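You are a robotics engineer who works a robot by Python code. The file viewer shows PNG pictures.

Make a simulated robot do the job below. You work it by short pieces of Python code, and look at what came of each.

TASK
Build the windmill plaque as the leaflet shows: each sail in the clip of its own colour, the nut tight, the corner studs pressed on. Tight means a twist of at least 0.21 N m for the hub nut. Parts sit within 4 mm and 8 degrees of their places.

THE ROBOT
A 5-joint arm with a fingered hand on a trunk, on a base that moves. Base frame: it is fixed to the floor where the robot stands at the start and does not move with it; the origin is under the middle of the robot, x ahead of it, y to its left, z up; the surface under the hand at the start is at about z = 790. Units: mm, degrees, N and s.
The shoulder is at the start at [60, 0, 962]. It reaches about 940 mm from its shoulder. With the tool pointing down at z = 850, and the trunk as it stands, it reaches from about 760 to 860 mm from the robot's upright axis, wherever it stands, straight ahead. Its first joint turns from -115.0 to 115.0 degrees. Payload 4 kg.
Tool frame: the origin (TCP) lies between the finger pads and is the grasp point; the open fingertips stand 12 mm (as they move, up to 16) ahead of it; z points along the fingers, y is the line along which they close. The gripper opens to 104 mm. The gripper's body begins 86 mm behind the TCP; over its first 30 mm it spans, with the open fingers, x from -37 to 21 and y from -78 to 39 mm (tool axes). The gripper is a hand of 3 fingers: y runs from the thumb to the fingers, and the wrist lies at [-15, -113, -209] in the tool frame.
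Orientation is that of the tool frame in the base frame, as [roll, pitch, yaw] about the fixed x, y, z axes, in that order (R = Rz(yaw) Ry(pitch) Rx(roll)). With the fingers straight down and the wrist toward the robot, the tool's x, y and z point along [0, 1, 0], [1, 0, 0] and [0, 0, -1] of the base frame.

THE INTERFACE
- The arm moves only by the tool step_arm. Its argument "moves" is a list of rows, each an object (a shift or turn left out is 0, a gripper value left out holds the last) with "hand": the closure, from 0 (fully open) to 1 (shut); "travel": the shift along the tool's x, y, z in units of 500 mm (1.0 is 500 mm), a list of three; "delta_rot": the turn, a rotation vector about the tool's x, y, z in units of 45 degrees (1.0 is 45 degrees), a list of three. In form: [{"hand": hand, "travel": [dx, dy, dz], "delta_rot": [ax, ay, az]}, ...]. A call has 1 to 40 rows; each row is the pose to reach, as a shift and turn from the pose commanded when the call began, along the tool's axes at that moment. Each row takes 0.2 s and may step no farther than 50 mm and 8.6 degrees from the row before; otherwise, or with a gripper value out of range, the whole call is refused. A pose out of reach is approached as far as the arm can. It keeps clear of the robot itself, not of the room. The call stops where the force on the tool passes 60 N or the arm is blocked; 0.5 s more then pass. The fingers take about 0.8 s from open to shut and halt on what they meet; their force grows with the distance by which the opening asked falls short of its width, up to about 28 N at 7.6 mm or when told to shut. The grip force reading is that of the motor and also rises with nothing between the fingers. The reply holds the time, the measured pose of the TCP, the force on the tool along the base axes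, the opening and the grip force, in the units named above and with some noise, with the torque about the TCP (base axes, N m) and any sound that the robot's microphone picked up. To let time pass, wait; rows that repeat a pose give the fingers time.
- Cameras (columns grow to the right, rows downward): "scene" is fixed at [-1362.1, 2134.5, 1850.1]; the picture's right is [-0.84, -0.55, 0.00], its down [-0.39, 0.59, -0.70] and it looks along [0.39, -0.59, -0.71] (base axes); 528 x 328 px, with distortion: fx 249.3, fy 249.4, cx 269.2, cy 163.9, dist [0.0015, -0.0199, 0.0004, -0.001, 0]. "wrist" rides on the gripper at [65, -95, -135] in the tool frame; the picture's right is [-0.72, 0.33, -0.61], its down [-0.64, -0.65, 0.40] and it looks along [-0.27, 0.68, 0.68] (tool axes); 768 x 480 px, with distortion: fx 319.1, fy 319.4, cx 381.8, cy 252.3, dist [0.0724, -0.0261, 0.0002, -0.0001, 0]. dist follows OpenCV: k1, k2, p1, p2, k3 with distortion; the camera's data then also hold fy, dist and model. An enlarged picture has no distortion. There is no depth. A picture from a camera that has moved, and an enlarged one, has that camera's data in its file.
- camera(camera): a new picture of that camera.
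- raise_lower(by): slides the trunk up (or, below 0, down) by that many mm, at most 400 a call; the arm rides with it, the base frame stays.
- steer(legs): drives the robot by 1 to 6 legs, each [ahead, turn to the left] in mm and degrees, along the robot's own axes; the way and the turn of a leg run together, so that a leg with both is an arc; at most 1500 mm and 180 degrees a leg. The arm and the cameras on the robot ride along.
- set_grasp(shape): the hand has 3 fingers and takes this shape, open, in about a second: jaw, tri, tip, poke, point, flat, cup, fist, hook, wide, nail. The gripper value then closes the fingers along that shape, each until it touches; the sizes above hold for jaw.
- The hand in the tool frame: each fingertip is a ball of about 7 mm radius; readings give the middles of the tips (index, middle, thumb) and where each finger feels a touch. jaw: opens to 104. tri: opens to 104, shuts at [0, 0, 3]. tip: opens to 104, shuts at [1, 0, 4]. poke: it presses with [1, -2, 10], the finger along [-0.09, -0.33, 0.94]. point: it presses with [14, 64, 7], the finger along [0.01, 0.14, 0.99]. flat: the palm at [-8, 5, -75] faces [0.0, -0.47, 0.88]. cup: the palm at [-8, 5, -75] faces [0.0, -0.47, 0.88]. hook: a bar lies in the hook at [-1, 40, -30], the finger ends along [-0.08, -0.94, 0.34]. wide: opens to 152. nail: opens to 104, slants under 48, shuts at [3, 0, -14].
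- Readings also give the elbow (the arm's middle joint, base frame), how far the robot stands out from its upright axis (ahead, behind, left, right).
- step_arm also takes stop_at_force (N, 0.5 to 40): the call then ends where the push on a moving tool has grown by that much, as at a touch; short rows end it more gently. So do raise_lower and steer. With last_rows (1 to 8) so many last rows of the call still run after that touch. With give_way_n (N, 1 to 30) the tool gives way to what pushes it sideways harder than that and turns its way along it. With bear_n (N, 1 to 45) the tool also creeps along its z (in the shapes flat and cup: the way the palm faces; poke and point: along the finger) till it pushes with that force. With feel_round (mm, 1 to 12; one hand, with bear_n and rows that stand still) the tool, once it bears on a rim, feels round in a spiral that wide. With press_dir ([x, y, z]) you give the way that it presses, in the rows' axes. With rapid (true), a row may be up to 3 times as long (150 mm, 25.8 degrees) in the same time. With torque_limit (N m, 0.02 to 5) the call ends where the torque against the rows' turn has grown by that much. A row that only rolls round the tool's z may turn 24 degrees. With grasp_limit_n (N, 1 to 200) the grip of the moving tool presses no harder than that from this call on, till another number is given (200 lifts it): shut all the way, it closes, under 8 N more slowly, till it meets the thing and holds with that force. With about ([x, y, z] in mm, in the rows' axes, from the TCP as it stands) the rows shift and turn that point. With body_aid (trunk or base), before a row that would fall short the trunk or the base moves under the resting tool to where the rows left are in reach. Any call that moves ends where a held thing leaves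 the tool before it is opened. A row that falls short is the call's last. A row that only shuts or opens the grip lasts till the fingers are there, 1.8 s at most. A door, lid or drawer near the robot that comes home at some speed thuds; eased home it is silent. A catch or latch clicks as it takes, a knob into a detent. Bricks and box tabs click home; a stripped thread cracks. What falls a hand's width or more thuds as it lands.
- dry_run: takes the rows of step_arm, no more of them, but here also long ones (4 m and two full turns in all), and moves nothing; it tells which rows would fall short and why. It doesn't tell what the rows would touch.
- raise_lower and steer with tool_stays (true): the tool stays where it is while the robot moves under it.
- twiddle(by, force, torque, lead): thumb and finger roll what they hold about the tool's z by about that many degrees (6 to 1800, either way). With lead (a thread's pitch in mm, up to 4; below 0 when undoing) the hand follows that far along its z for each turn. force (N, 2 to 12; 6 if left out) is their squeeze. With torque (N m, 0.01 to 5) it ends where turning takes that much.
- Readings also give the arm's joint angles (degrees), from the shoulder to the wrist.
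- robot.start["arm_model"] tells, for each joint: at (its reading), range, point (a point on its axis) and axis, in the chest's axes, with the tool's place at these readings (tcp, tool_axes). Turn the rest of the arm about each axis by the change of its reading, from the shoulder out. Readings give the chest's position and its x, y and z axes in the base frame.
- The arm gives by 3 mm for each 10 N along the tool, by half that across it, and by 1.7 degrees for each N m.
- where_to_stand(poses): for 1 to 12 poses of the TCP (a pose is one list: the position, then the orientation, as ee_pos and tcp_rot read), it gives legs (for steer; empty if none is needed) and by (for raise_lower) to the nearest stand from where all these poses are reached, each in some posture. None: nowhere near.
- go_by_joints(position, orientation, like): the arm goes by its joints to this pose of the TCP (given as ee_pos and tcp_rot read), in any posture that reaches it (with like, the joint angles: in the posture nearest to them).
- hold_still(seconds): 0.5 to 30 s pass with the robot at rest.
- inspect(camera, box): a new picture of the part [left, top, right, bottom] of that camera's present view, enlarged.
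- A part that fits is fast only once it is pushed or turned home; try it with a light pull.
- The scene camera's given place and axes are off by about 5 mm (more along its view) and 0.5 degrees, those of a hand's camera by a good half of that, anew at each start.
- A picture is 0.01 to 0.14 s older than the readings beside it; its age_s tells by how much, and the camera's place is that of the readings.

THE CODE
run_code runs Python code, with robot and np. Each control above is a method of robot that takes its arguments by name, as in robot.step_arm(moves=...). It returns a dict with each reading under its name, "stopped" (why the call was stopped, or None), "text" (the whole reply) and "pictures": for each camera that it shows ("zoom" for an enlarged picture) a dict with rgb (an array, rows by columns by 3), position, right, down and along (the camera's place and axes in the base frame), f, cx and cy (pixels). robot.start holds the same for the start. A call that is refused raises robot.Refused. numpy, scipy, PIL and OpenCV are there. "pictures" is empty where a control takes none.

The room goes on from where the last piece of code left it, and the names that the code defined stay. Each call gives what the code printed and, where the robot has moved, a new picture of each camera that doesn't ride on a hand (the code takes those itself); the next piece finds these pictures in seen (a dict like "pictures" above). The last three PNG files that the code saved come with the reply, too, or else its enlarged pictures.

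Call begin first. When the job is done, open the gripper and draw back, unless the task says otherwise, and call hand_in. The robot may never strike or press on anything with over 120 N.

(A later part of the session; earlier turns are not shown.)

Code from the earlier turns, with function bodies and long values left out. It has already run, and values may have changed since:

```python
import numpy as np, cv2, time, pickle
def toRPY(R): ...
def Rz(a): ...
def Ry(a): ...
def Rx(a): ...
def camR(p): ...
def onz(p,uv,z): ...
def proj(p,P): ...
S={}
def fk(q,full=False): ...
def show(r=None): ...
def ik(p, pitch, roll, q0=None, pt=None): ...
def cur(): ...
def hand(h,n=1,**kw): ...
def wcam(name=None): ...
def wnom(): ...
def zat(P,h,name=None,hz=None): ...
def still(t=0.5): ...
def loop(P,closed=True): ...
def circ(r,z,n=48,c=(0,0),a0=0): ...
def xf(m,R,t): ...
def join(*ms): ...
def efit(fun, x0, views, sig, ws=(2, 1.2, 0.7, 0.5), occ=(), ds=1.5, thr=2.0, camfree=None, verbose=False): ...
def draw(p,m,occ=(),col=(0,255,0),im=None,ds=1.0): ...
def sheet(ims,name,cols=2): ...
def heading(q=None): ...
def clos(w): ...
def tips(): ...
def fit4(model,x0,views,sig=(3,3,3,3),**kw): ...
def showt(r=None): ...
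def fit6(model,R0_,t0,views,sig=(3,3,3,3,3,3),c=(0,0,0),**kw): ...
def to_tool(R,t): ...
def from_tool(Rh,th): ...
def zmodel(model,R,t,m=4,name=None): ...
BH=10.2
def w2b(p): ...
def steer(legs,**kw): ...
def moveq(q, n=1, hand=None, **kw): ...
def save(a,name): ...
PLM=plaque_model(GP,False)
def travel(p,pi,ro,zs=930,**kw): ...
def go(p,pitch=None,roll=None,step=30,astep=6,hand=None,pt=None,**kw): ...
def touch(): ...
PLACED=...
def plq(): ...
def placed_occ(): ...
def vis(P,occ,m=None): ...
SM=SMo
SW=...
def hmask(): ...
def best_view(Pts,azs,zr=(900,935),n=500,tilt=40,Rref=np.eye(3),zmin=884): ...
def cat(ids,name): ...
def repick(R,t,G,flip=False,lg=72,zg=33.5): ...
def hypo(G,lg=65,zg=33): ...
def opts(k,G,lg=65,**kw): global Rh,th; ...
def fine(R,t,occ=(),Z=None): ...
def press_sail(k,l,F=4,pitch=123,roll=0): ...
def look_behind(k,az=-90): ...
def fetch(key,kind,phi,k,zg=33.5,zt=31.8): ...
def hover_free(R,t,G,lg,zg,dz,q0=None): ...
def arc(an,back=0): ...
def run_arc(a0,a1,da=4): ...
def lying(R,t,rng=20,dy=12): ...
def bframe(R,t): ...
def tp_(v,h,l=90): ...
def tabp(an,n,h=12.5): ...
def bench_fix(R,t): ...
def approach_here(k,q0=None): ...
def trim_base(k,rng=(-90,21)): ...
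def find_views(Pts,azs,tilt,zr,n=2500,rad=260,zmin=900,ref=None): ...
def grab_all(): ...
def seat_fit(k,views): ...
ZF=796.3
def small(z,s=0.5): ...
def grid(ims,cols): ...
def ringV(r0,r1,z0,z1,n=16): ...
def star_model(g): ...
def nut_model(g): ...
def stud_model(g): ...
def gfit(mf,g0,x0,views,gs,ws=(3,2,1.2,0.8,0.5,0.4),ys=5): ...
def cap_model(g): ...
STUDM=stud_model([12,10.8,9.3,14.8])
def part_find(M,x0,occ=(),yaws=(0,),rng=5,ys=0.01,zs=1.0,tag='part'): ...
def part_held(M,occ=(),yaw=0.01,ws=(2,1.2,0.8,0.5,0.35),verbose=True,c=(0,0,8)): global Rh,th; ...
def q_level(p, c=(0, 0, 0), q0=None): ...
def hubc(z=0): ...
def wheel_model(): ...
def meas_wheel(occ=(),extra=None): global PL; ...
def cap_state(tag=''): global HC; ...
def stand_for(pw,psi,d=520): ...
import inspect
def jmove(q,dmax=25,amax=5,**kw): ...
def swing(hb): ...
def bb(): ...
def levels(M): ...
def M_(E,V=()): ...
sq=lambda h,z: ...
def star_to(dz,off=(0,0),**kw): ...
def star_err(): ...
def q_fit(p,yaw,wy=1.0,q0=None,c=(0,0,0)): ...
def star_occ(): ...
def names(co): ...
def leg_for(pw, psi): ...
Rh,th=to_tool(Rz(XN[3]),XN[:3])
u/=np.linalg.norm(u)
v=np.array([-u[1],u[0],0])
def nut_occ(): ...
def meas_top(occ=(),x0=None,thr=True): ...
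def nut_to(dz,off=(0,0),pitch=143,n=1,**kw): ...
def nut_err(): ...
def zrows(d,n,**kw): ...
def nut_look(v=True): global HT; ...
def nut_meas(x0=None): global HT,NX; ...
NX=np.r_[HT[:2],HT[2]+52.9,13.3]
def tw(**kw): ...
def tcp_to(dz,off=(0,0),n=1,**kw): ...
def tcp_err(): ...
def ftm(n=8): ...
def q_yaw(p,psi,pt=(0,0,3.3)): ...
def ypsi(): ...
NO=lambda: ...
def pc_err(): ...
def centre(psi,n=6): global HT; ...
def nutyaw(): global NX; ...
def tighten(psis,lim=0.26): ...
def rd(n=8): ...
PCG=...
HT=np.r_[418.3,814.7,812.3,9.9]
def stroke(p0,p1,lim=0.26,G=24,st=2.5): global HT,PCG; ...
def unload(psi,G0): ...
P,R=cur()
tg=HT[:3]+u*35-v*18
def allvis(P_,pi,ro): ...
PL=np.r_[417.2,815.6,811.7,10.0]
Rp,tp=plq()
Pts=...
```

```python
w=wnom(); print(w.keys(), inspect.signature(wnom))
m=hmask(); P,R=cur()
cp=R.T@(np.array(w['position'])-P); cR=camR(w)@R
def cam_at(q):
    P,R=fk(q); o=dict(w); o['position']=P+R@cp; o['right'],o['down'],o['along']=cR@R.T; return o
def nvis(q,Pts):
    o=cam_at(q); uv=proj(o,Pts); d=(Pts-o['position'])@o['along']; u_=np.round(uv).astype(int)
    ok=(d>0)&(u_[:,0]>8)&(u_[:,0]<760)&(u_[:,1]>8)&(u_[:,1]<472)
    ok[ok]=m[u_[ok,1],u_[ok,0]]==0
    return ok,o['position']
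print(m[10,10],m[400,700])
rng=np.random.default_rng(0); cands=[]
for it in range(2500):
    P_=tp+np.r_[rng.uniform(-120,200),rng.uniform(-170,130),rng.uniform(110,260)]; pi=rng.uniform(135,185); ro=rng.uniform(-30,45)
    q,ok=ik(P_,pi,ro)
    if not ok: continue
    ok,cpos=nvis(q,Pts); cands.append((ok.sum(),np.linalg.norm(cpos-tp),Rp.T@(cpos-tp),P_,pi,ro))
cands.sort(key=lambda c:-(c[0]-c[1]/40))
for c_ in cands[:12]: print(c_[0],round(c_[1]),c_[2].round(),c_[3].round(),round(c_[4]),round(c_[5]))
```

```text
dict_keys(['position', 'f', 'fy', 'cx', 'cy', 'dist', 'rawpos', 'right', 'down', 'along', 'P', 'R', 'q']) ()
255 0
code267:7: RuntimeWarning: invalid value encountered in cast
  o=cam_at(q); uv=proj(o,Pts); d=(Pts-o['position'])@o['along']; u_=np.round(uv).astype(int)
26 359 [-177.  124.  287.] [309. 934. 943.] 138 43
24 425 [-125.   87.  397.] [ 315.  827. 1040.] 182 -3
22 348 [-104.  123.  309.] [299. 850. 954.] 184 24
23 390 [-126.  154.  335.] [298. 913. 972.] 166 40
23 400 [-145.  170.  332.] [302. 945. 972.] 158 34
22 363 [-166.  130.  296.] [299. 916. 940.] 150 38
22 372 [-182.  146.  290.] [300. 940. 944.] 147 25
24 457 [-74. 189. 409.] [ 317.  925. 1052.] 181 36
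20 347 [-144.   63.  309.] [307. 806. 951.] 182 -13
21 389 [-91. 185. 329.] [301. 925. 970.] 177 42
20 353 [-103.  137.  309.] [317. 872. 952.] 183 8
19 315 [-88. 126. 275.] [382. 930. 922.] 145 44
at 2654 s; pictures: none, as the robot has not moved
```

```python
def nvis(q,Pts):
    o=cam_at(q); uv=np.nan_to_num(proj(o,Pts),nan=-1,posinf=-1,neginf=-1).clip(-1e4,1e4); d=(Pts-o['position'])@o['along']; u_=np.round(uv).astype(int)
    rr=np.linalg.norm(Pts-o['position'],axis=1)
    ok=(d>0.5*rr)&(u_[:,0]>8)&(u_[:,0]<760)&(u_[:,1]>8)&(u_[:,1]<472)
    ok[ok]=m[u_[ok,1],u_[ok,0]]>0
    return ok,o['position']
cands=[]
for it in range(4000):
    P_=tp+np.r_[rng.uniform(-100,230),rng.uniform(-200,170),rng.uniform(110,260)]; pi=rng.uniform(135,190); ro=rng.uniform(-35,45)
    if w2b(P_[:2])[0]>720: continue
    q,ok=ik(P_,pi,ro)
    if not ok: continue
    ok,cpos=nvis(q,Pts); cands.append((ok.sum(),np.linalg.norm(cpos-tp),Rp.T@(cpos-tp),P_,pi,ro))
cands.sort(key=lambda c:-(c[0]-c[1]/40))
for c_ in cands[:14]: print(c_[0],round(c_[1]),c_[2].round(),c_[3].round(),round(c_[4]),round(c_[5]))
print()
for tgt_ in ([-150,0],[0,150],[0,-150],[100,0]):
    c_=max(cands,key=lambda c:c[0]-c[1]/40-np.linalg.norm(c[2][:2]-tgt_)/10); print(c_[0],round(c_[1]),c_[2].round(),c_[3].round(),round(c_[4]),round(c_[5]))
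```

```text
40 390 [-44. -55. 384.] [ 468.  730. 1038.] 167 -31
40 391 [-174.  -87.  338.] [ 389.  690. 1024.] 146 -25
40 398 [ 71. -27. 391.] [ 480.  732. 1036.] 185 16
40 404 [-266. -111.  284.] [321. 657. 990.] 137 -26
40 405 [ 27.  -4. 404.] [ 489.  767. 1048.] 175 -6
40 411 [-145.  -79.  377.] [ 408.  701. 1054.] 150 -26
40 415 [-57. -79. 403.] [ 375.  673. 1043.] 173 33
40 415 [-12. -40. 413.] [ 379.  714. 1058.] 182 44
39 376 [-140.  -80.  339.] [348. 668. 985.] 160 17
40 418 [ -0. -33. 416.] [ 392.  723. 1061.] 182 43
40 420 [-111.  -56.  401.] [ 419.  723. 1065.] 158 -24
40 421 [ 16.  -7. 420.] [ 494.  779. 1064.] 177 -32
39 384 [-158.  -71.  343.] [ 384.  700. 1012.] 153 -20
39 386 [112. -12. 369.] [ 498.  753. 1018.] 187 30

39 401 [-120.   -6.  382.] [ 413.  791. 1054.] 154 -28
39 421 [  1.  36. 419.] [ 486.  826. 1068.] 170 -23
39 417 [ -7. -83. 409.] [ 449.  674. 1052.] 177 -1
39 386 [112. -12. 369.] [ 498.  753. 1018.] 187 30
at 2654 s; pictures: none, as the robot has not moved
```

```python
def meas_pl(occ=()):
    # plaque pose from the board's outline and the clips, with the finished wheel as occluder
    global PL
    Rp,tp=plq(); m_=hmask(); V=[]
    oc=list(occ)+placed_occ()+[np.vstack([circ(43,0,16),circ(43,27,16),circ(29,48,16),circ(16,63,16)])+tp]
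    for cc in [(110,110),(-110,110),(-110,-110),(110,-110),(0,135),(0,-135),(135,0),(-135,0)]:
        P=Rp@[cc[0],cc[1],0]+tp; Pk=np.array([P+[a,b,0] for a in (-35,0,35) for b in (-35,0,35)])
        if vis(Pk,[],m_).sum()>=4:
            z=zat(P,55,hz=10)
            if z is not None: z['mask']=m_; V.append(z)
    x,i=fit4(PLM,PL,V,sig=(3,3,2,0.6),occ=oc,ws=(3,2,1.2,0.7,0.5),ds=2.5); PL=x
    i['f']=lambda: [draw(v_,xf(PLM,Rz(x[3]),x[:3]),oc,ds=3) for v_ in V]
    return i
def grab2():
    i=meas_pl(); Rp,tp=plq(); m_=hmask(); out={}
    for k,(R,t) in PLACED.items():
        z=zmodel(SM,Rp@R,Rp@t+tp,m=3)
        if z is None: continue
        o=dict(z); o['position']=Rp.T@(z['position']-tp); o['right'],o['down'],o['along']=camR(z)@Rp; out[k]=o
    print(PL,i['in'],i['n']); S['pli']=i; return out
GV=[]
for P_,pi,ro in [([489,767,1048],175,-6),([348,668,985],160,17),([498,753,1018],187,30)]:
    travel(np.array(P_,float),pi,ro,zs=1000); still(0.5); show(); GV.append(grab2())
    if len(GV)==1: c=wcam('a.png'); sheet(S['pli']['f']()[:4],'b.png',2)
```

```text
t 2657.8 pos [489.3, 767.5, 1046.9] rot [-148.0, 0.6, 120.7] F [-0.3, 0.4, -1.2] T [0.04, 0.0, 0.0] w 38.2 gf 0.0 q [66.2, 47.7, 52.5, 74.7, -5.9] base [-66.6, 435.5, 91.0] chestz 1109.7 STOP: None
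    mean force: [-0.13, -0.11, 0.0] | stops so far: 1
[417.934 816.202 811.74   10.55 ] 0.66 931
t 2660.7 pos [349.6, 667.8, 985.8] rot [-162.1, -5.7, 93.1] F [0.0, 0.2, -0.3] T [-0.03, 0.02, -0.01] w 38.2 gf 0.0 q [72.0, 12.6, 120.7, 26.8, 17.0] base [-66.6, 435.5, 91.0] chestz 1109.7 STOP: None
    mean force: [-0.13, -0.23, -0.11] | stops so far: 1
[417.808 814.673 811.216  10.49 ] 0.6 660
t 2663.8 pos [499.4, 752.8, 1018.0] rot [-136.9, 3.4, 81.6] F [-0.3, -0.1, -0.8] T [0.01, -0.01, 0.0] w 38.2 gf 0.1 q [69.6, 60.0, 35.6, 91.3, 30.0] base [-66.6, 435.5, 91.0] chestz 1109.7 STOP: None
    mean force: [0.43, 0.02, -0.05] | stops so far: 1
[418.059 816.345 811.377  10.572] 0.7 783
at 2664 s; pictures: scene, v0218_a.png, v0219_b.png
```

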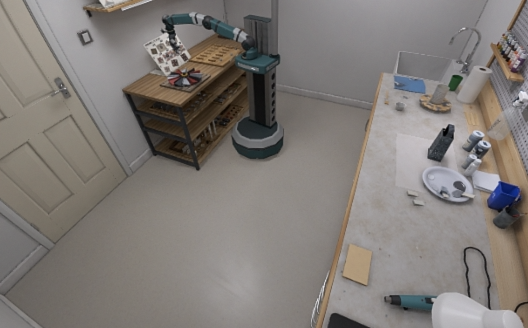

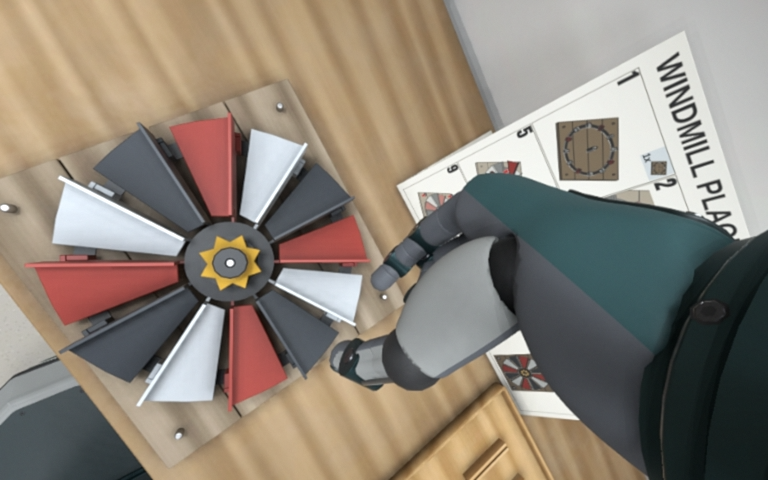

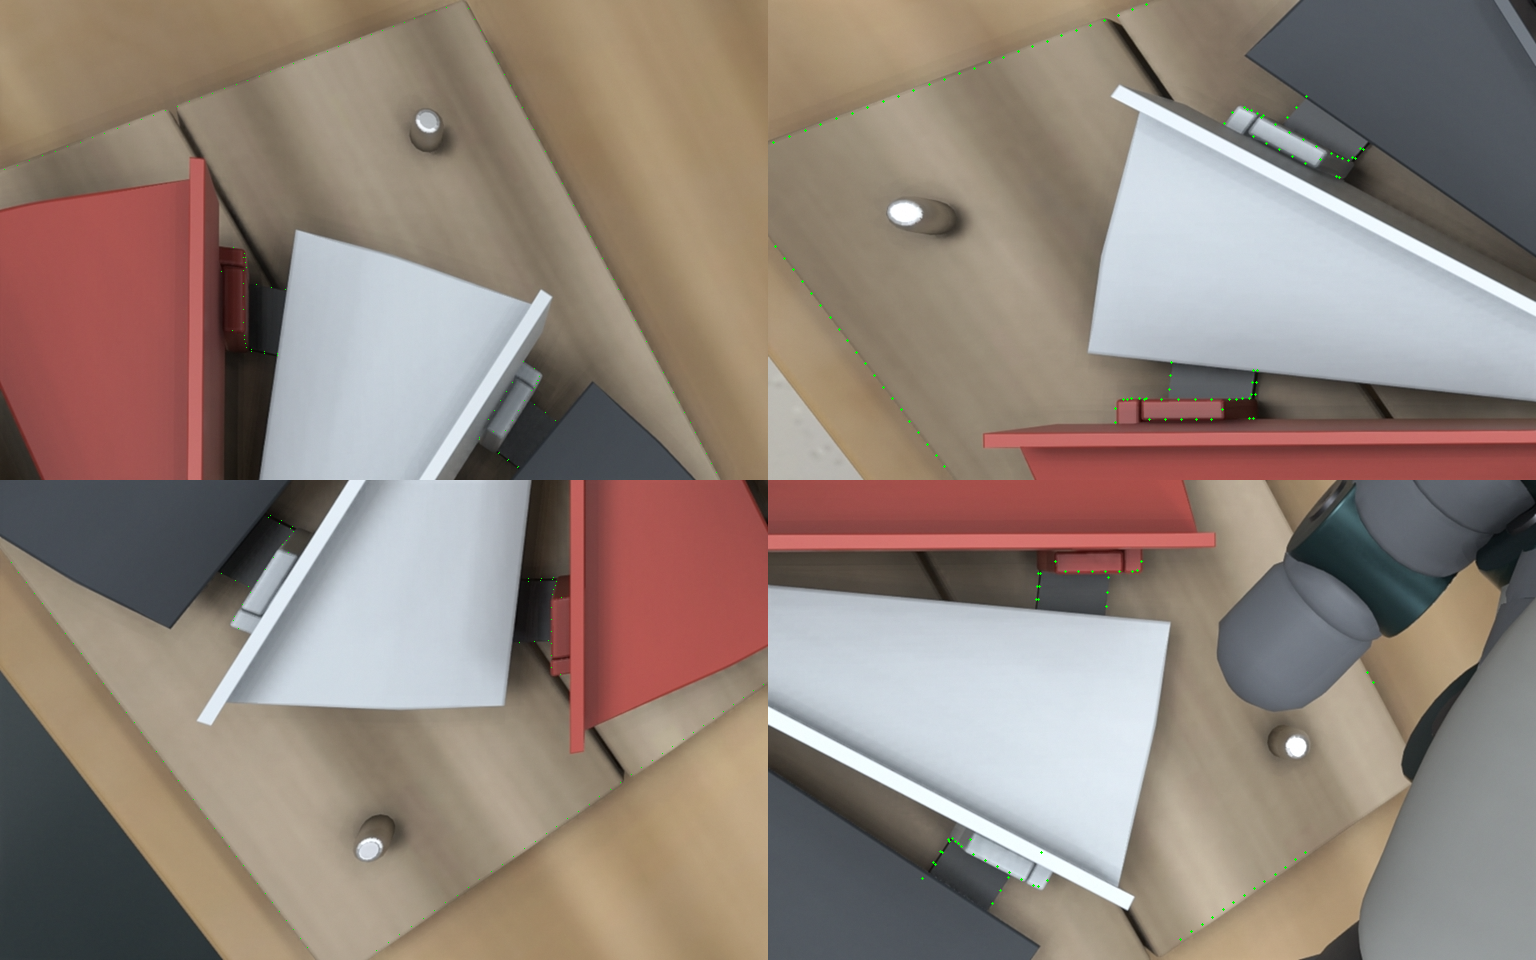

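```python
def seat_fit2(k,views):
    occ=join(PLM)['V']+[np.vstack([circ(42.5,0,16),circ(42.5,27,16),circ(29,48,16),circ(16,63,16)])]+sum([xf(SM,*PLACED[j])['V'] for j in PLACED if j!=k],[])
    def pose(x): return Rz(30*k)@Rz(np.degrees((x[5]-x[4])/112))@Ry(np.degrees((x[1]-x[2])/112))@Rx(x[3]),Rz(30*k)@[22.3+x[0],-0.4+x[4],x[1]]
    x,i=efit(lambda x: xf(SW,*pose(x)),[0,7.3,7.3,-3.2,0,0],views,[1.5,2,2,3,1.5,1],occ=occ,ws=(3,2,1.2,0.8,0.5,0.4),ds=1.5)
    return x,i,pose(x)
for k in range(12):
    x,i,po=seat_fit2(k,[g[k] for g in GV if k in g]); print(k,'rad %.1f zin %.1f zout %.1f lean %.1f yin %.1f yout %.1f'%tuple(x),i['in'],i['n'])
```

```text
0 rad -1.8 zin 10.7 zout 11.5 lean -2.7 yin -0.5 yout -0.6 0.79 647
1 rad -0.6 zin 5.3 zout 4.9 lean -2.9 yin 0.1 yout -0.1 0.65 679
2 rad 0.1 zin 7.5 zout 7.9 lean -3.0 yin -0.2 yout -0.4 0.85 713
3 rad -1.7 zin 8.1 zout 8.7 lean -2.8 yin -0.2 yout -0.4 0.86 680
4 rad -1.7 zin 8.9 zout 9.1 lean -2.7 yin -0.2 yout -0.3 0.95 691
5 rad -0.0 zin 9.6 zout 10.0 lean -2.7 yin -0.3 yout -0.2 0.94 705
6 rad -1.0 zin 11.6 zout 12.3 lean -2.3 yin 0.0 yout 0.3 0.88 778
7 rad 0.4 zin 6.4 zout 5.5 lean -1.2 yin -0.2 yout 0.2 0.64 539
8 rad -1.4 zin 7.7 zout 7.9 lean -2.5 yin -0.7 yout -0.3 0.9 638
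9 rad -0.9 zin 8.2 zout 8.3 lean -2.5 yin -0.7 yout -0.3 0.89 598
10 rad -0.8 zin 8.8 zout 8.7 lean -3.2 yin -1.0 yout -0.9 0.9 666
11 rad -1.6 zin 9.3 zout 9.3 lean -1.8 yin -0.0 yout 0.1 0.93 687
at 2664 s; pictures: none, as the robot has not moved
```

```python
def seat_fit2(k,views,z0s=(7.3,10,13,16)):
    occ=join(PLM)['V']+[np.vstack([circ(42.5,0,16),circ(42.5,27,16),circ(29,48,16),circ(16,63,16)])]+sum([xf(SM,*PLACED[j])['V'] for j in PLACED if j!=k],[])
    def pose(x): return Rz(30*k)@Rz(np.degrees((x[5]-x[4])/112))@Ry(np.degrees((x[1]-x[2])/112))@Rx(x[3]),Rz(30*k)@[22.3+x[0],-0.4+x[4],x[1]]
    best=None
    for z0 in z0s:
        x,i=efit(lambda x: xf(SW,*pose(x)),[-0.5,z0,z0,-2.8,0,0],views,[1.5,3,3,3,1.5,1],occ=occ,ws=(2,1.2,0.8,0.5,0.4),ds=1.5)
        if best is None or i['in']>best[1]['in']: best=(x,i,pose(x),occ)
    return best
ims=[]
for k in (0,1,6,7):
    vw=[g[k] for g in GV if k in g]
    x,i,po,oc=seat_fit2(k,vw); print(k,'rad %.1f zin %.1f zout %.1f lean %.1f yin %.1f yout %.1f'%tuple(x),i['in'],i['n'])
    ims.append(draw(vw[1 if k in (0,1) else 2],xf(SW,*po),oc,ds=2))
sheet(ims,'a.png',2)
print(levels(SM)); E=SM['E'].reshape(-1,3); print(np.unique(np.round(E,1),axis=0))
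```

```text
0 rad -2.0 zin 11.1 zout 11.6 lean -2.7 yin -0.5 yout -0.6 0.77 643
1 rad -0.6 zin 5.4 zout 4.8 lean -2.9 yin 0.1 yout -0.1 0.66 681
6 rad -1.1 zin 11.8 zout 12.3 lean -2.3 yin 0.0 yout 0.3 0.88 777
7 rad 0.3 zin 6.5 zout 5.5 lean -1.2 yin -0.2 yout 0.2 0.64 540
[(np.float64(0.0), np.float64(1.5)), (np.float64(0.0), np.float64(112.2)), (np.float64(10.5), np.float64(127.6)), (np.float64(13.1), np.float64(112.2)), (np.float64(13.1), np.float64(125.4)), (np.float64(15.6), np.float64(1.5)), (np.float64(15.6), np.float64(24.6)), (np.float64(18.9), np.float64(124.3)), (np.float64(22.3), np.float64(31.0)), (np.float64(27.5), np.float64(24.6)), (np.float64(27.5), np.float64(125.3)), (np.float64(39.0), np.float64(24.6)), (np.float64(39.0), np.float64(125.4))]
[[  0.   -1.5   0. ]
 [  0.   -1.5  15.6]
 [  0.    1.5   0. ]
 [  0.    1.5  15.6]
 [ 24.5  -1.5  15.6]
 [ 24.5  -1.5  39. ]
 [ 24.5   1.5  15.6]
 [ 24.5   1.5  27.5]
 [ 24.5   1.5  39. ]
 [ 24.6  18.9  22.3]
 [112.2  -1.5   0. ]
 [112.2  -1.5  13.1]
 [112.2   1.5   0. ]
 [112.2   1.5  13.1]
 [113.7  57.9  10.5]
 [120.6  30.2  18.9]
 [125.2   1.5  27.5]
 [125.4  -1.5  13.1]
 [125.4  -1.5  39. ]
 [125.4   1.5  13.1]
 [125.4   1.5  39. ]]
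at 2664 s; pictures: v0220_a.png
```

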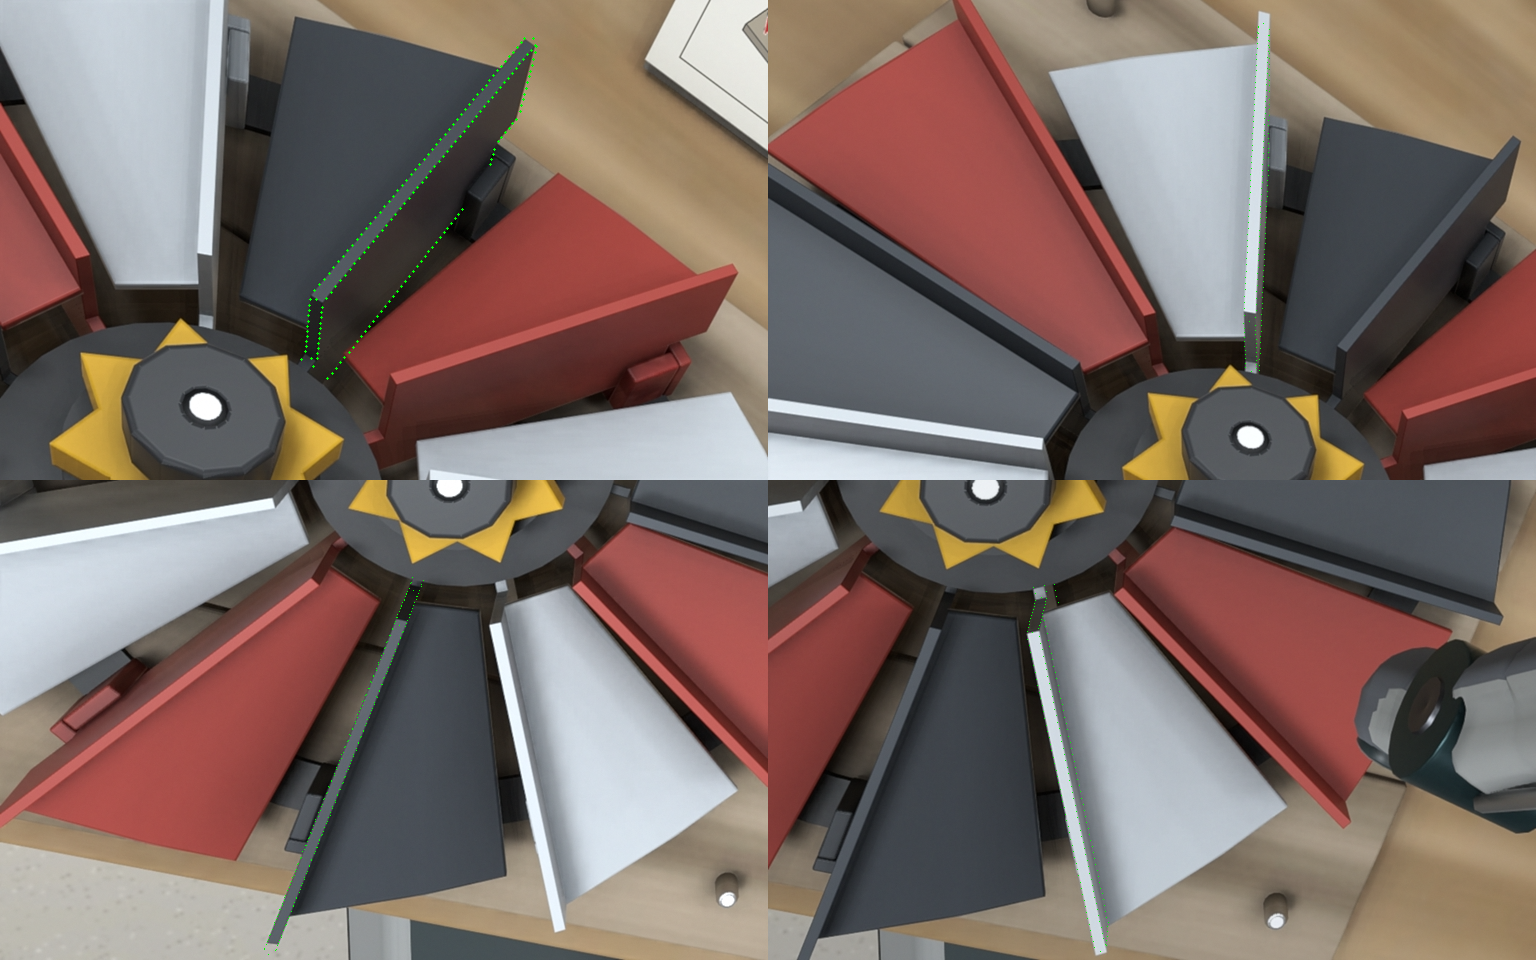

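```python
sel=[]
for tgt_ in ([-30,170],[-20,-190]):
    c_=max([c for c in cands if c[0]>=30],key=lambda c:c[0]*0.3-c[1]/40-np.linalg.norm(c[2][:2]-tgt_)/8); print(c_[0],round(c_[1]),c_[2].round(),c_[3].round(),round(c_[4]),round(c_[5])); sel.append(c_)
for c_ in sel:
    travel(c_[3],c_[4],c_[5],zs=1000); still(0.5); show(); GV.append(grab2())
for k in range(12):
    vw=[g[k] for g in GV if k in g]
    x,i,po,oc=seat_fit2(k,vw,z0s=(7.3,10)); print(k,'rad %.1f zin %.1f zout %.1f lean %.1f yin %.1f yout %.1f'%tuple(x),i['in'],i['n'])
```

```text
31 431 [  6. 116. 415.] [ 446.  884. 1058.] 177 -3
31 382 [ -12. -124.  361.] [ 431.  636. 1001.] 172 26
t 2666.3 pos [447.5, 882.8, 1058.7] rot [-145.5, 0.1, 128.5] F [-0.1, 0.3, 0.6] T [-0.01, 0.01, 0.02] w 38.2 gf 0.1 q [55.3, 59.8, 28.9, 88.8, -2.9] base [-66.6, 435.5, 91.0] chestz 1109.7 STOP: None
    mean force: [0.26, -0.4, -0.01] | stops so far: 1
[417.253 816.859 812.304  10.536] 0.73 674
t 2668.9 pos [432.6, 635.9, 1002.0] rot [-150.3, -3.6, 76.3] F [-0.4, 0.2, -0.8] T [-0.01, -0.01, -0.01] w 38.2 gf 0.1 q [78.9, 26.8, 95.4, 49.8, 26.0] base [-66.6, 435.5, 91.0] chestz 1109.7 STOP: None
    mean force: [-0.29, 0.16, -0.32] | stops so far: 1
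[417.574 814.29  810.914  10.56 ] 0.71 612
0 rad -0.3 zin 8.7 zout 10.3 lean -2.7 yin 0.2 yout -0.5 0.61 880
1 rad -0.4 zin 8.7 zout 8.7 lean -3.8 yin -0.4 yout -0.7 0.59 817
2 rad 0.1 zin 7.9 zout 7.8 lean -3.1 yin -0.2 yout -0.4 0.72 1045
3 rad -1.7 zin 8.2 zout 8.7 lean -2.8 yin -0.2 yout -0.4 0.78 983
4 rad -1.8 zin 9.1 zout 9.1 lean -2.6 yin -0.1 yout -0.2 0.87 1020
5 rad -0.2 zin 9.5 zout 9.6 lean -2.5 yin -0.2 yout -0.2 0.72 1037
6 rad -1.3 zin 11.3 zout 11.8 lean -2.4 yin -0.1 yout 0.2 0.78 1123
7 rad -0.5 zin 9.1 zout 9.4 lean -2.4 yin -0.9 yout -0.5 0.57 798
8 rad -1.2 zin 7.6 zout 7.9 lean -2.6 yin -0.8 yout -0.4 0.81 1095
9 rad -0.9 zin 8.4 zout 8.3 lean -2.7 yin -0.7 yout -0.4 0.76 1067
10 rad -0.6 zin 8.9 zout 8.7 lean -2.4 yin -0.5 yout -0.3 0.71 856
11 rad -1.4 zin 9.7 zout 9.5 lean -2.4 yin -0.3 yout -0.3 0.82 893
at 2669 s; pictures: scene, 4315_zoom.png, 4316_zoom.png, 4317_zoom.png
```

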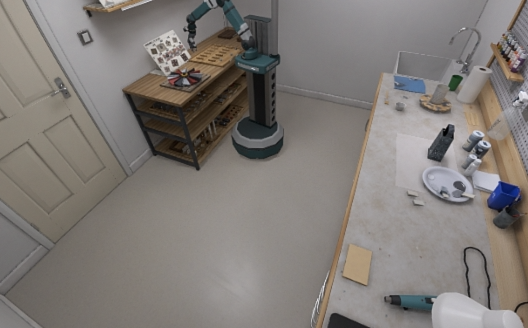

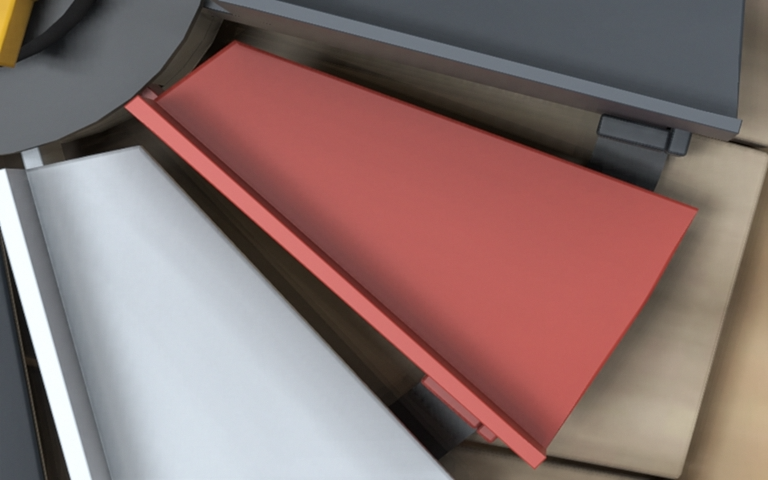

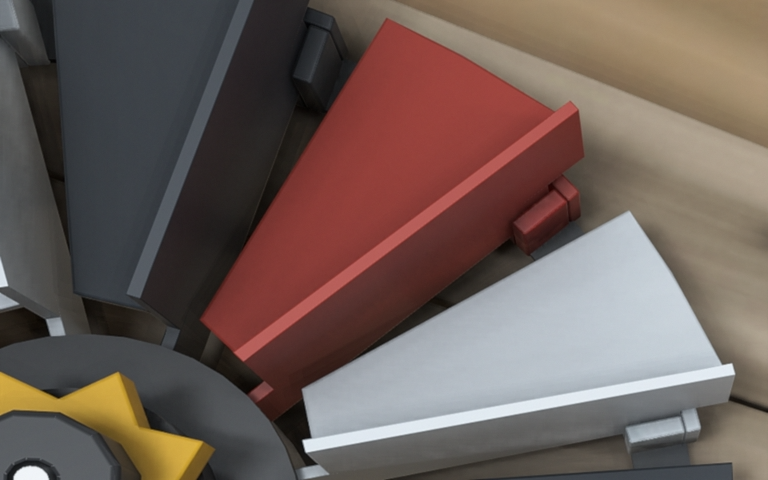

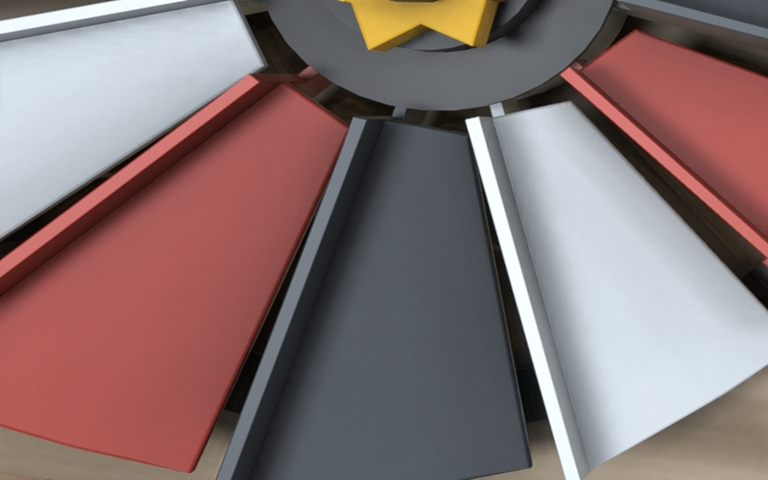

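```python
CEN=[np.vstack([circ(42.5,0,16),circ(42.5,27,16),circ(29,48,16),circ(16,63,16)])]
def regist(g,M,oc):
    vw=list(g.values())
    R,t,i=fit6(M,np.eye(3),np.zeros(3),vw,sig=(2,2,2,1,1,1),c=(0,0,0),ws=(1.5,1.0,0.6,0.45),ds=3.0,occ=oc)
    for o in vw:
        o['position']=R.T@(o['position']-t); o['right'],o['down'],o['along']=camR(o)@R
    print('reg',t,toRPY(R),i['in'],i['n'])
import time; t_=time.time()
oc=CEN+sum([xf(SM,*PLACED[j])['V'] for j in PLACED],[])
for g in GV: regist(g,PLM,oc)
print(time.time()-t_)
```

```text
reg [-0.066 -0.097 -0.064] [-0.158 -0.084 -0.059] 0.71 1156
reg [-0.006  0.521  0.753] [ 0.04   0.345 -0.146] 0.62 789
reg [-0.113 -0.035  0.107] [ 0.028 -0.117  0.029] 0.68 906
reg [-0.254 -0.553 -1.246] [-0.047  0.133 -0.06 ] 0.74 854
reg [ 0.323  0.685 -0.003] [ 0.159  0.293 -0.012] 0.59 689
5.435307025909424
at 2669 s; pictures: none, as the robot has not moved
```

```python
SF={}
for k in range(12):
    vw=[g[k] for g in GV if k in g]
    x,i,po,oc=seat_fit2(k,vw,z0s=(8,)); SF[k]=po; print(k,'rad %.1f zin %.1f zout %.1f lean %.1f yin %.1f yout %.1f'%tuple(x),i['in'],i['n'])
```

```text
0 rad -0.7 zin 8.1 zout 8.6 lean -3.0 yin -0.4 yout -0.3 0.71 953
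1 rad -0.3 zin 8.4 zout 8.4 lean -3.0 yin -0.1 yout -0.2 0.64 887
2 rad 0.2 zin 6.8 zout 6.6 lean -2.9 yin -0.1 yout -0.3 0.81 1013
3 rad -1.4 zin 7.1 zout 7.1 lean -2.9 yin -0.1 yout -0.2 0.9 1029
4 rad -1.3 zin 7.5 zout 7.0 lean -2.8 yin -0.1 yout -0.1 0.96 1036
5 rad 0.4 zin 7.7 zout 7.0 lean -2.9 yin -0.2 yout -0.0 0.82 1035
6 rad -1.0 zin 7.8 zout 7.4 lean -2.5 yin -0.3 yout 0.1 0.71 1115
7 rad -0.1 zin 7.5 zout 7.6 lean -2.4 yin -0.6 yout 0.0 0.7 1048
8 rad -0.6 zin 7.2 zout 8.0 lean -2.5 yin -0.6 yout -0.1 0.77 1033
9 rad -0.4 zin 7.3 zout 7.8 lean -2.3 yin -0.6 yout -0.2 0.75 1002
10 rad 0.3 zin 7.7 zout 7.9 lean -2.4 yin -0.7 yout -0.3 0.95 926
11 rad -1.3 zin 8.1 zout 8.6 lean -2.5 yin -0.5 yout -0.2 0.91 912
at 2669 s; pictures: none, as the robot has not moved
```

```python
PL=np.r_[417.7,815.7,811.5,10.55]
def pinw(sx,sy,a=130): 
    Rp,tp=plq(); return Rp@[sx*a,sy*a,0]+tp
PV=[]
for P_,pi,ro in [([489,767,1048],175,-6),([348,668,985],160,17)]:
    travel(np.array(P_,float),pi,ro,zs=1000); still(0.5); i=meas_pl(); Rp,tp=plq(); g={}
    for sx,sy in [(1,1),(-1,1),(-1,-1),(1,-1)]:
        z=zat(pinw(sx,sy)+[0,0,5],22,hz=6)
        if z is None: continue
        o=dict(z); o['position']=Rp.T@(z['position']-tp); o['right'],o['down'],o['along']=camR(z)@Rp; g[(sx,sy)]=o
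    PV.append(g)
def pinM(r=3.9,h=11,ch=1.0):
    return M_(np.vstack([loop(circ(r,0,20)),loop(circ(r-ch,h,20))]),[np.vstack([circ(r-0.1,0,20),circ(r-0.1,h-ch,20),circ(r-ch-0.1,h-0.05,20)])])
ims=[]
for g in PV:
    for key,o in g.items():
        ims.append(small(draw(o,xf(pinM(),np.eye(3),[130*key[0],130*key[1],0]),ds=1.0),0.5) if False else cv2.resize(np.array(draw(o,xf(pinM(),np.eye(3),[130*key[0],130*key[1],0]),ds=1.0)),(384,240),interpolation=cv2.INTER_AREA))
save(np.vstack([np.hstack(ims[:4]),np.hstack(ims[4:8])]),'a.png')
```

```text
at 2674 s; pictures: scene, v0221_a.png
```

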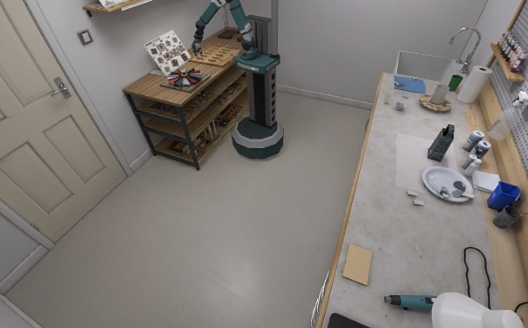

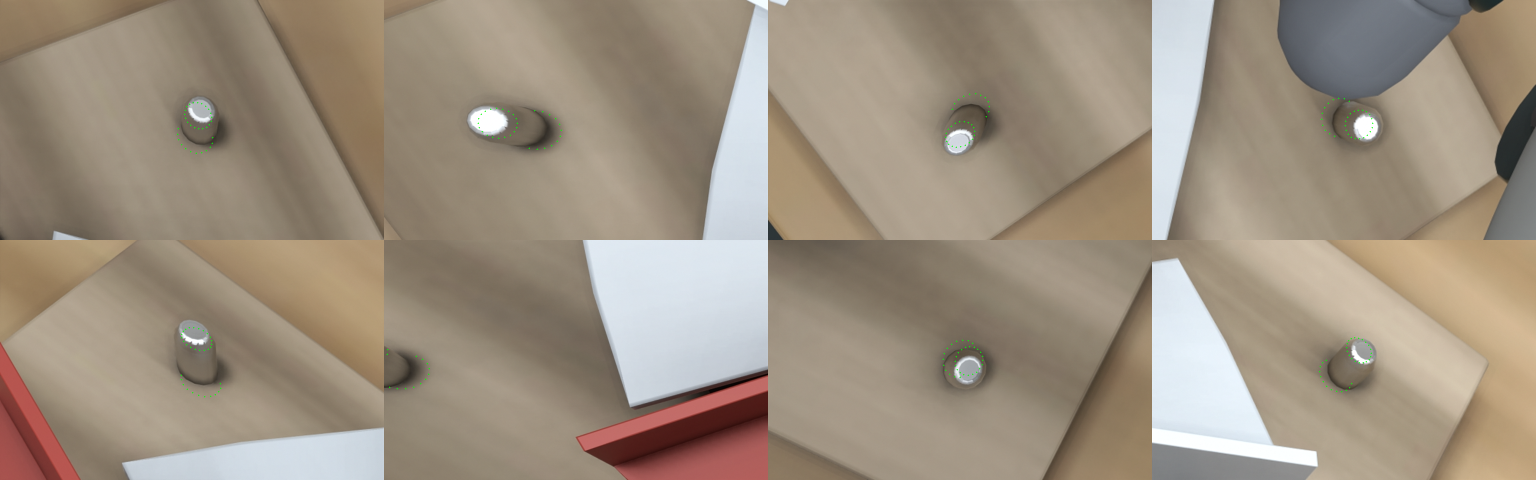

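```python
sc=seen['scene']
try:
    print([w2b(onz(sc,uv_,0)[:2]) for uv_ in [(285,90),(330,98),(372,106)]])
except Exception as e: print(e)
travel(np.array([380,720,950.]),143,0,zs=980); show()
b=bb(); steer([[0,90-b[2]]]); print(bb()); swing(0); show(); print(w2b(cur()[0][:2]))
s_,d_=leg_for([439.2,321.7],BH+0); print(s_,d_)
steer([[s_,0]]); print(bb())
for i in range(2): r=go([439.2+10,321.7,880],143,0,step=20)
show(); c=wcam('a.png')
```

```text
[array([ 148.298, -850.411]), array([-517.313, -890.641]), array([-1091.794,  -912.589])]
t 2676.5 pos [381.0, 720.6, 950.1] rot [-180.0, -0.1, 114.6] F [-0.2, 0.1, -0.5] T [-0.05, 0.0, 0.01] w 38.2 gf 0.0 q [66.4, 18.2, 124.9, 0.0, 0.1] base [-66.6, 435.5, 91.0] chestz 1109.7 STOP: None
    joints allow a turn about the tool's z of: [0.0, 0.0] | stops so far: 1
[ 15.525 440.919  89.9  ]
t 2680.1 pos [411.0, 602.4, 949.8] rot [180.0, -0.3, 99.9] F [-0.5, -0.5, 0.5] T [-0.01, -0.01, -0.01] w 38.2 gf 0.1 q [90.0, 18.0, 125.2, -0.2, 0.4] base [-62.8, 436.8, 100.0] chestz 1109.7 STOP: None
    joints allow a turn about the tool's z of: [0.0, 0.0] | stops so far: 1
[510.04  518.864]
-262.17868585943233 474.38947690569864
[ 14.459 183.134  90.3  ]
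t 2683.6 pos [449.5, 322.2, 879.8] rot [-179.9, 0.1, 97.7] F [0.5, 0.3, 0.0] T [0.0, 0.03, 0.01] w 38.2 gf 0.0 q [92.4, 27.1, 128.0, -12.0, 0.1] base [-18.2, 183.0, 100.5] chestz 1110.3 STOP: None
    joints allow a turn about the tool's z of: [0.0, 0.0] | stops so far: 1
at 2684 s; pictures: scene, v0222_a.png
```

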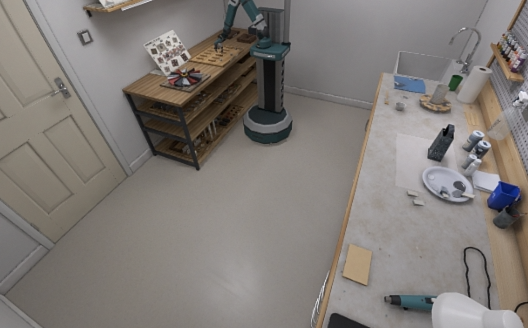

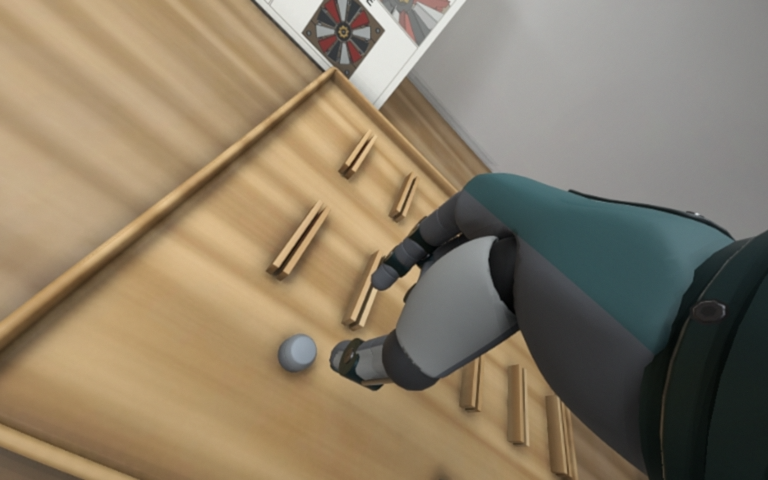

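```python
print(levels(STUDM))
def stud_down(x0,w=33,off=(0,0),zt=809.3):
    global XU
    hand(clos(w),2,grasp_limit_n=200)
    go([x0[0],x0[1],850],143,0,step=15); still(0.5)
    XU,im=part_find(STUDM,[x0[0],x0[1],ZF,0],rng=6,ys=0.01); o=np.r_[off,0]
    go(np.r_[XU[:2],833]+o,143,0,step=10,stop_at_force=3); still(0.5)
    XU,im=part_find(STUDM,XU,rng=2,ys=0.01)
    for zz in (819,813,zt):
        r=go(np.r_[XU[:2],zz+XU[2]-ZF-0.4]+o,143,0,step=4,stop_at_force=2.5)
        if r['stopped']: break
    showt(); XU,im=part_find(STUDM,XU,rng=2,ys=0.01); P,R=cur(); print('in tool',R.T@(XU[:3]-P),touch()); return im
save(stud_down([439.2,321.7]),'a.png')
```

```text
[(np.float64(0.3), np.float64(12.0)), (np.float64(10.8), np.float64(12.0)), (np.float64(14.8), np.float64(9.3))]
part [440.109 321.237 796.758   0.   ] 0.97 135
part [438.987 321.734 796.798   0.   ] 0.99 111
t 2690.6 pos [439.4, 321.3, 808.7] rot [-179.7, 0.2, 98.3] F [1.5, -0.2, -0.4] T [0.01, 0.03, 0.01] w 32.1 gf 0.0 q [92.3, 38.2, 127.7, -22.6, -0.3] base [-18.2, 183.0, 100.5] chestz 1110.3 STOP: None
    joints allow a turn about the tool's z of: [0.0, 0.0] | stops so far: 1
    tips [[-0.3, 22.5, 4.0], [-8.0, -3.8, -47.0], [0.7, -24.7, 3.5]]
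part [439.669 321.773 796.94    0.   ] 0.99 116
in tool [ 0.391  0.189 12.233] []
at 2691 s; pictures: scene, v0223_a.png
```

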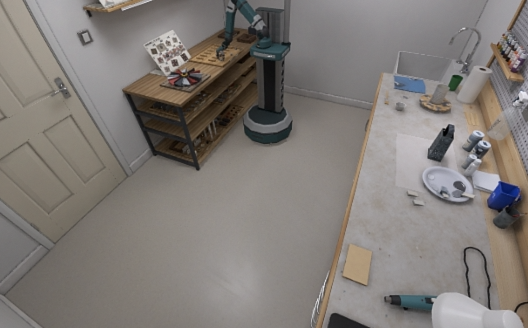

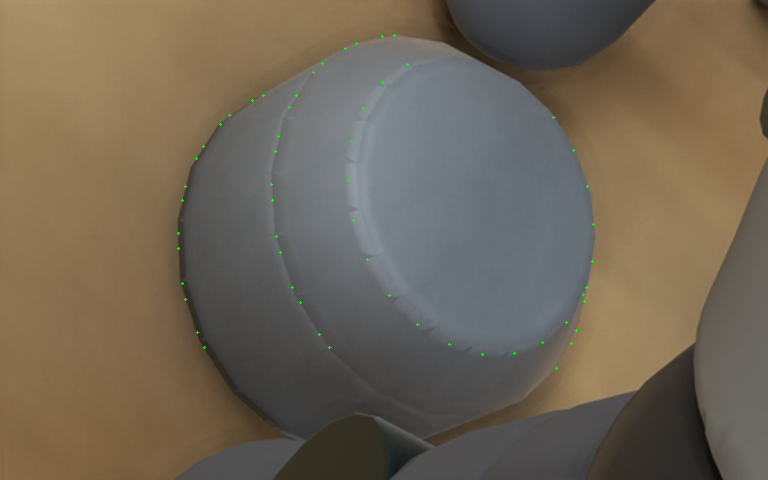

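```python
def stud_lift(w=27,G=8):
    global Rh,th,XU
    hand(clos(w),2); hand(1.0,3,grasp_limit_n=5); hand(1.0,2,grasp_limit_n=G); showt()
    XU,im=part_find(STUDM,XU,rng=2,ys=0.01); Rh,th=to_tool(Rz(0),XU[:3])
    P,R=cur(); go(P+[0,0,7],143,0,step=3); go(P+[0,0,30],143,0,step=8); print(touch())
    R_,t_,im2=part_held(STUDM,yaw=0.01,c=(0,0,8)); print(th); return im2
save(stud_lift(),'a.png')
```

```text
t 2693.9 pos [439.8, 321.3, 809.0] rot [-179.8, 0.2, 98.1] F [0.1, 0.0, 0.0] T [0.04, 0.01, 0.03] w 18.4 gf 8.2 q [92.3, 38.2, 127.7, -22.6, -0.3] base [-18.2, 183.0, 100.5] chestz 1110.3 STOP: None
    mean force: [-0.12, 0.37, -0.13] | touch: [[1.0, 11.9, 2.7], -, [-1.1, -10.6, 1.9]] | joints allow a turn about the tool's z of: [0.0, 0.0] | stops so far: 1
    tips [[0.1, 16.5, 4.1], [-9.4, -1.6, -58.0], [0.0, -15.6, 2.5]]
part [440.241 321.596 797.316   0.   ] 0.97 62
['touch: [[1.5, 12.3, 2.4], -, [-0.8, -11.0, 2.0]]']
held shift [-0.175  0.055  0.341] rpy [-0.072 -0.856] -0.2 in 0.98 62 w 18.3 8.4 F [-0.2, -0.3, 0.0]
[ 0.212  0.565 11.513]
at 2696 s; pictures: scene, v0224_a.png
```

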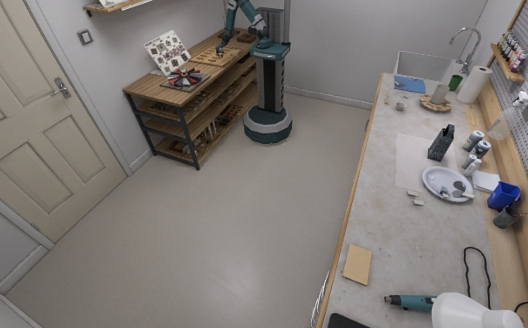

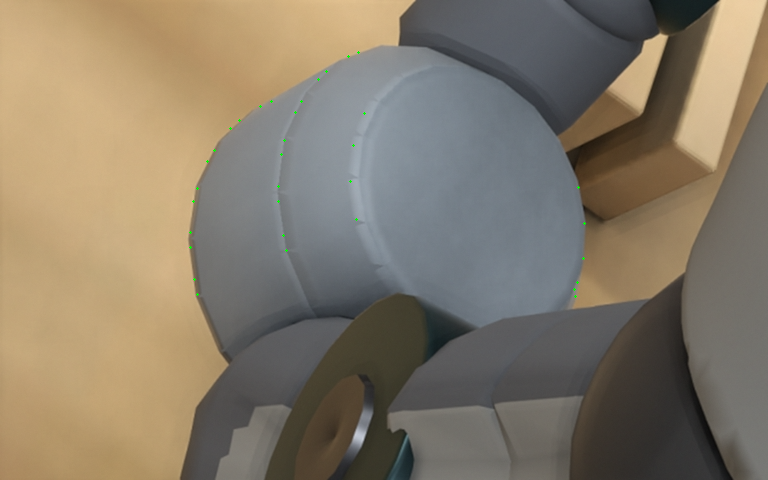

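```python
z=S['z']; w=wnom()
def z2w(z,uv,w):
    uv=np.array(uv,float); d=np.array(z['along'])+np.outer((uv[:,0]-z['cx'])/z['f'],z['right'])+np.outer((uv[:,1]-z['cy'])/z['f'],z['down'])
    return proj(w,np.array(z['position'])+d*150)
pi_=z2w(z,[(398,-300),(398,45),(470,62),(530,97),(560,137),(640,57),(900,-100)],w)
pt_=z2w(z,[(175,700),(178,480),(193,405),(228,360),(280,325),(350,316),(375,298),(415,291),(475,325),(540,310),(650,295),(683,270),(688,180),(768,0),(1200,0),(1200,700)],w)
box_=z2w(z,[(0,0),(768,0),(768,480),(0,480)],w)
S_=8; big=cv2.resize(hmask(),None,fx=S_,fy=S_,interpolation=cv2.INTER_NEAREST)
cv2.fillPoly(big,[np.round(box_*S_).astype(np.int32)],255); fm=np.zeros_like(big)
for pp in (pi_,pt_): cv2.fillPoly(fm,[np.round(pp*S_).astype(np.int32)],255)
fm=cv2.dilate(fm,cv2.getStructuringElement(cv2.MORPH_ELLIPSE,(27,27))); big[fm>0]=0
SMASK=cv2.resize(big,(768,480),interpolation=cv2.INTER_AREA); SMASK=((SMASK>200)*255).astype(np.uint8)
def stud_held(verbose=True):
    global Rh,th
    R,t=from_tool(Rh,th); z=zmodel(STUDM,R,t,m=5); z['mask']=SMASK; best=None
    for w_ in ((1.2,0.8,0.5,0.35),(2,1.2,0.8,0.5,0.35)):
        o=fit6(STUDM,R,t,[z],sig=(1.5,1.5,1.5,4,4,0.01),c=(0,0,8),ws=w_,ds=0.5)
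        if best is None or o[2]['in']>best[2]['in']+0.01: best=o
    R2,t2,i=best; Rh,th=to_tool(R2,t2)
    if verbose: print('held th',th,'tilt',np.degrees(R2[:2,2]),'in',i['in'],i['n'],'w',S['r']['width'],S['r']['gripper_force'],'F',S['r']['contact_force'])
    return draw(z,xf(STUDM,R2,t2),ds=1.0)
im1=stud_held()
def carry(key,hb):
    P,R=cur(); go([P[0],P[1],925],143,0,step=20)
    pw=pinw(*key,a=131); s_,d_=leg_for(pw,BH+hb); print('leg',s_,d_); steer([[s_,0]]); print(bb(),touch())
    b=np.array(S['r']['robot x, y, heading']); a=np.radians(BH+hb); u=np.array([np.cos(a),np.sin(a),0]); v=np.array([-u[1],u[0],0])
    tg=pw+u*12-v*10
    travel(np.r_[tg[:2],925],143,0,zs=925); go(np.r_[tg[:2],885],143,0,step=15); still(0.5); show(); print('heading',heading()-BH)
carry((-1,-1),-20)
c=wcam('a.png'); z=zat(pinw(-1,-1,131)+[0,0,5],14,hz=6); sheet([im1,z['rgb']],'b.png',1)
```

```text
held th [ 0.331  0.367 11.189] tilt [-0.926 -0.021] in 0.97 129 w 18.3 8.4 F [-0.2, -0.3, 0.0]
leg 503.8278870441458 440.26225968429543
[ 13.106 697.401  90.9  ] ['touch: [[1.5, 11.5, 3.5], -, [-1.1, -11.0, 2.4]]']
Traceback (most recent call last):
  File "code279", line 29, in <module>
    carry((-1,-1),-20)
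    ~~~~~^^^^^^^^^^^^^
  File "code279", line 28, in carry
    travel(np.r_[tg[:2],925],143,0,zs=925); go(np.r_[tg[:2],885],143,0,step=15); still(0.5); show(); print('heading',heading()-BH)
    ~~~~~~^^^^^^^^^^^^^^^^^^^^^^^^^^^^^^^^
  File "code51", line 10, in travel
    go([p[0],p[1],max(zs,p[2])],pi,ro,step=45,astep=8,**kw)
    ~~^^^^^^^^^^^^^^^^^^^^^^^^^^^^^^^^^^^^^^^^^^^^^^^^^^^^^
ValueError: unreachable [114.933  16.905 133.279  -7.184   0.   ]
at 2700 s; pictures: scene, 4382_zoom.png
```

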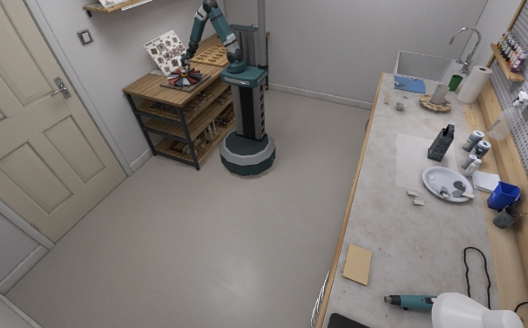

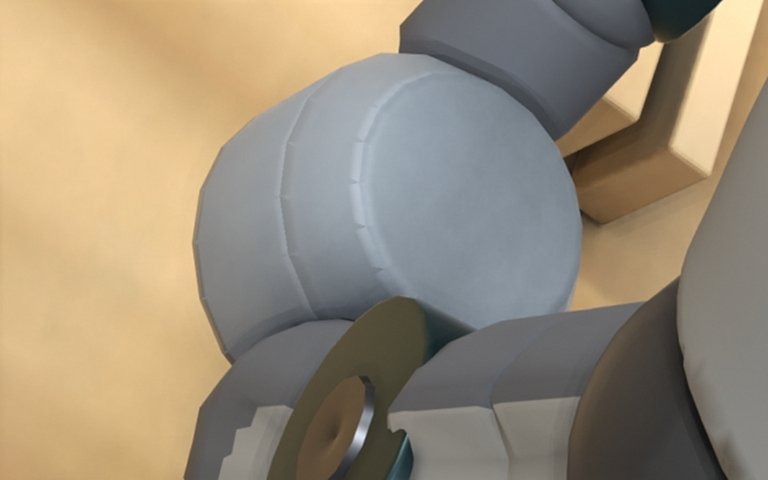

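```python
def hover(key):
    global u,v
    pw=pinw(*key,a=131); b=np.array(S['r']['robot x, y, heading']); sh=b[:2]+60*np.array([np.cos(np.radians(b[2])),np.sin(np.radians(b[2]))])
    u=np.r_[pw[:2]-sh,0]; u/=np.linalg.norm(u); v=np.array([-u[1],u[0],0])
    tg=pw+u*8-v*6
    travel(np.r_[tg[:2],925],143,0,zs=925); go(np.r_[tg[:2],885],143,0,step=15); still(0.5); show(); print('heading',heading()-BH)
steer([[0,-10]]); print(bb()); hover((-1,-1))
c=wcam('a.png'); z=zat(pinw(-1,-1,131)+[0,0,5],14,hz=6); sheet([im1,z['rgb']],'b.png',1)
```

```text
[ 10.665 696.824  80.9  ]
t 2704.8 pos [319.3, 654.4, 883.4] rot [179.9, -0.1, 75.9] F [0.2, 0.9, -0.4] T [0.03, -0.01, -0.02] w 18.3 gf 7.8 q [105.1, 22.4, 136.3, -15.8, 0.0] base [-112.9, 687.7, 91.1] chestz 1109.5 STOP: None
    mean force: [-0.29, 0.06, -0.21] | touch: [[1.3, 11.3, 2.8], -, [-0.2, -10.9, 2.5]] | stops so far: 1
heading -24.291496723464558
at 2705 s; pictures: scene, v0225_a.png, v0226_b.png
```

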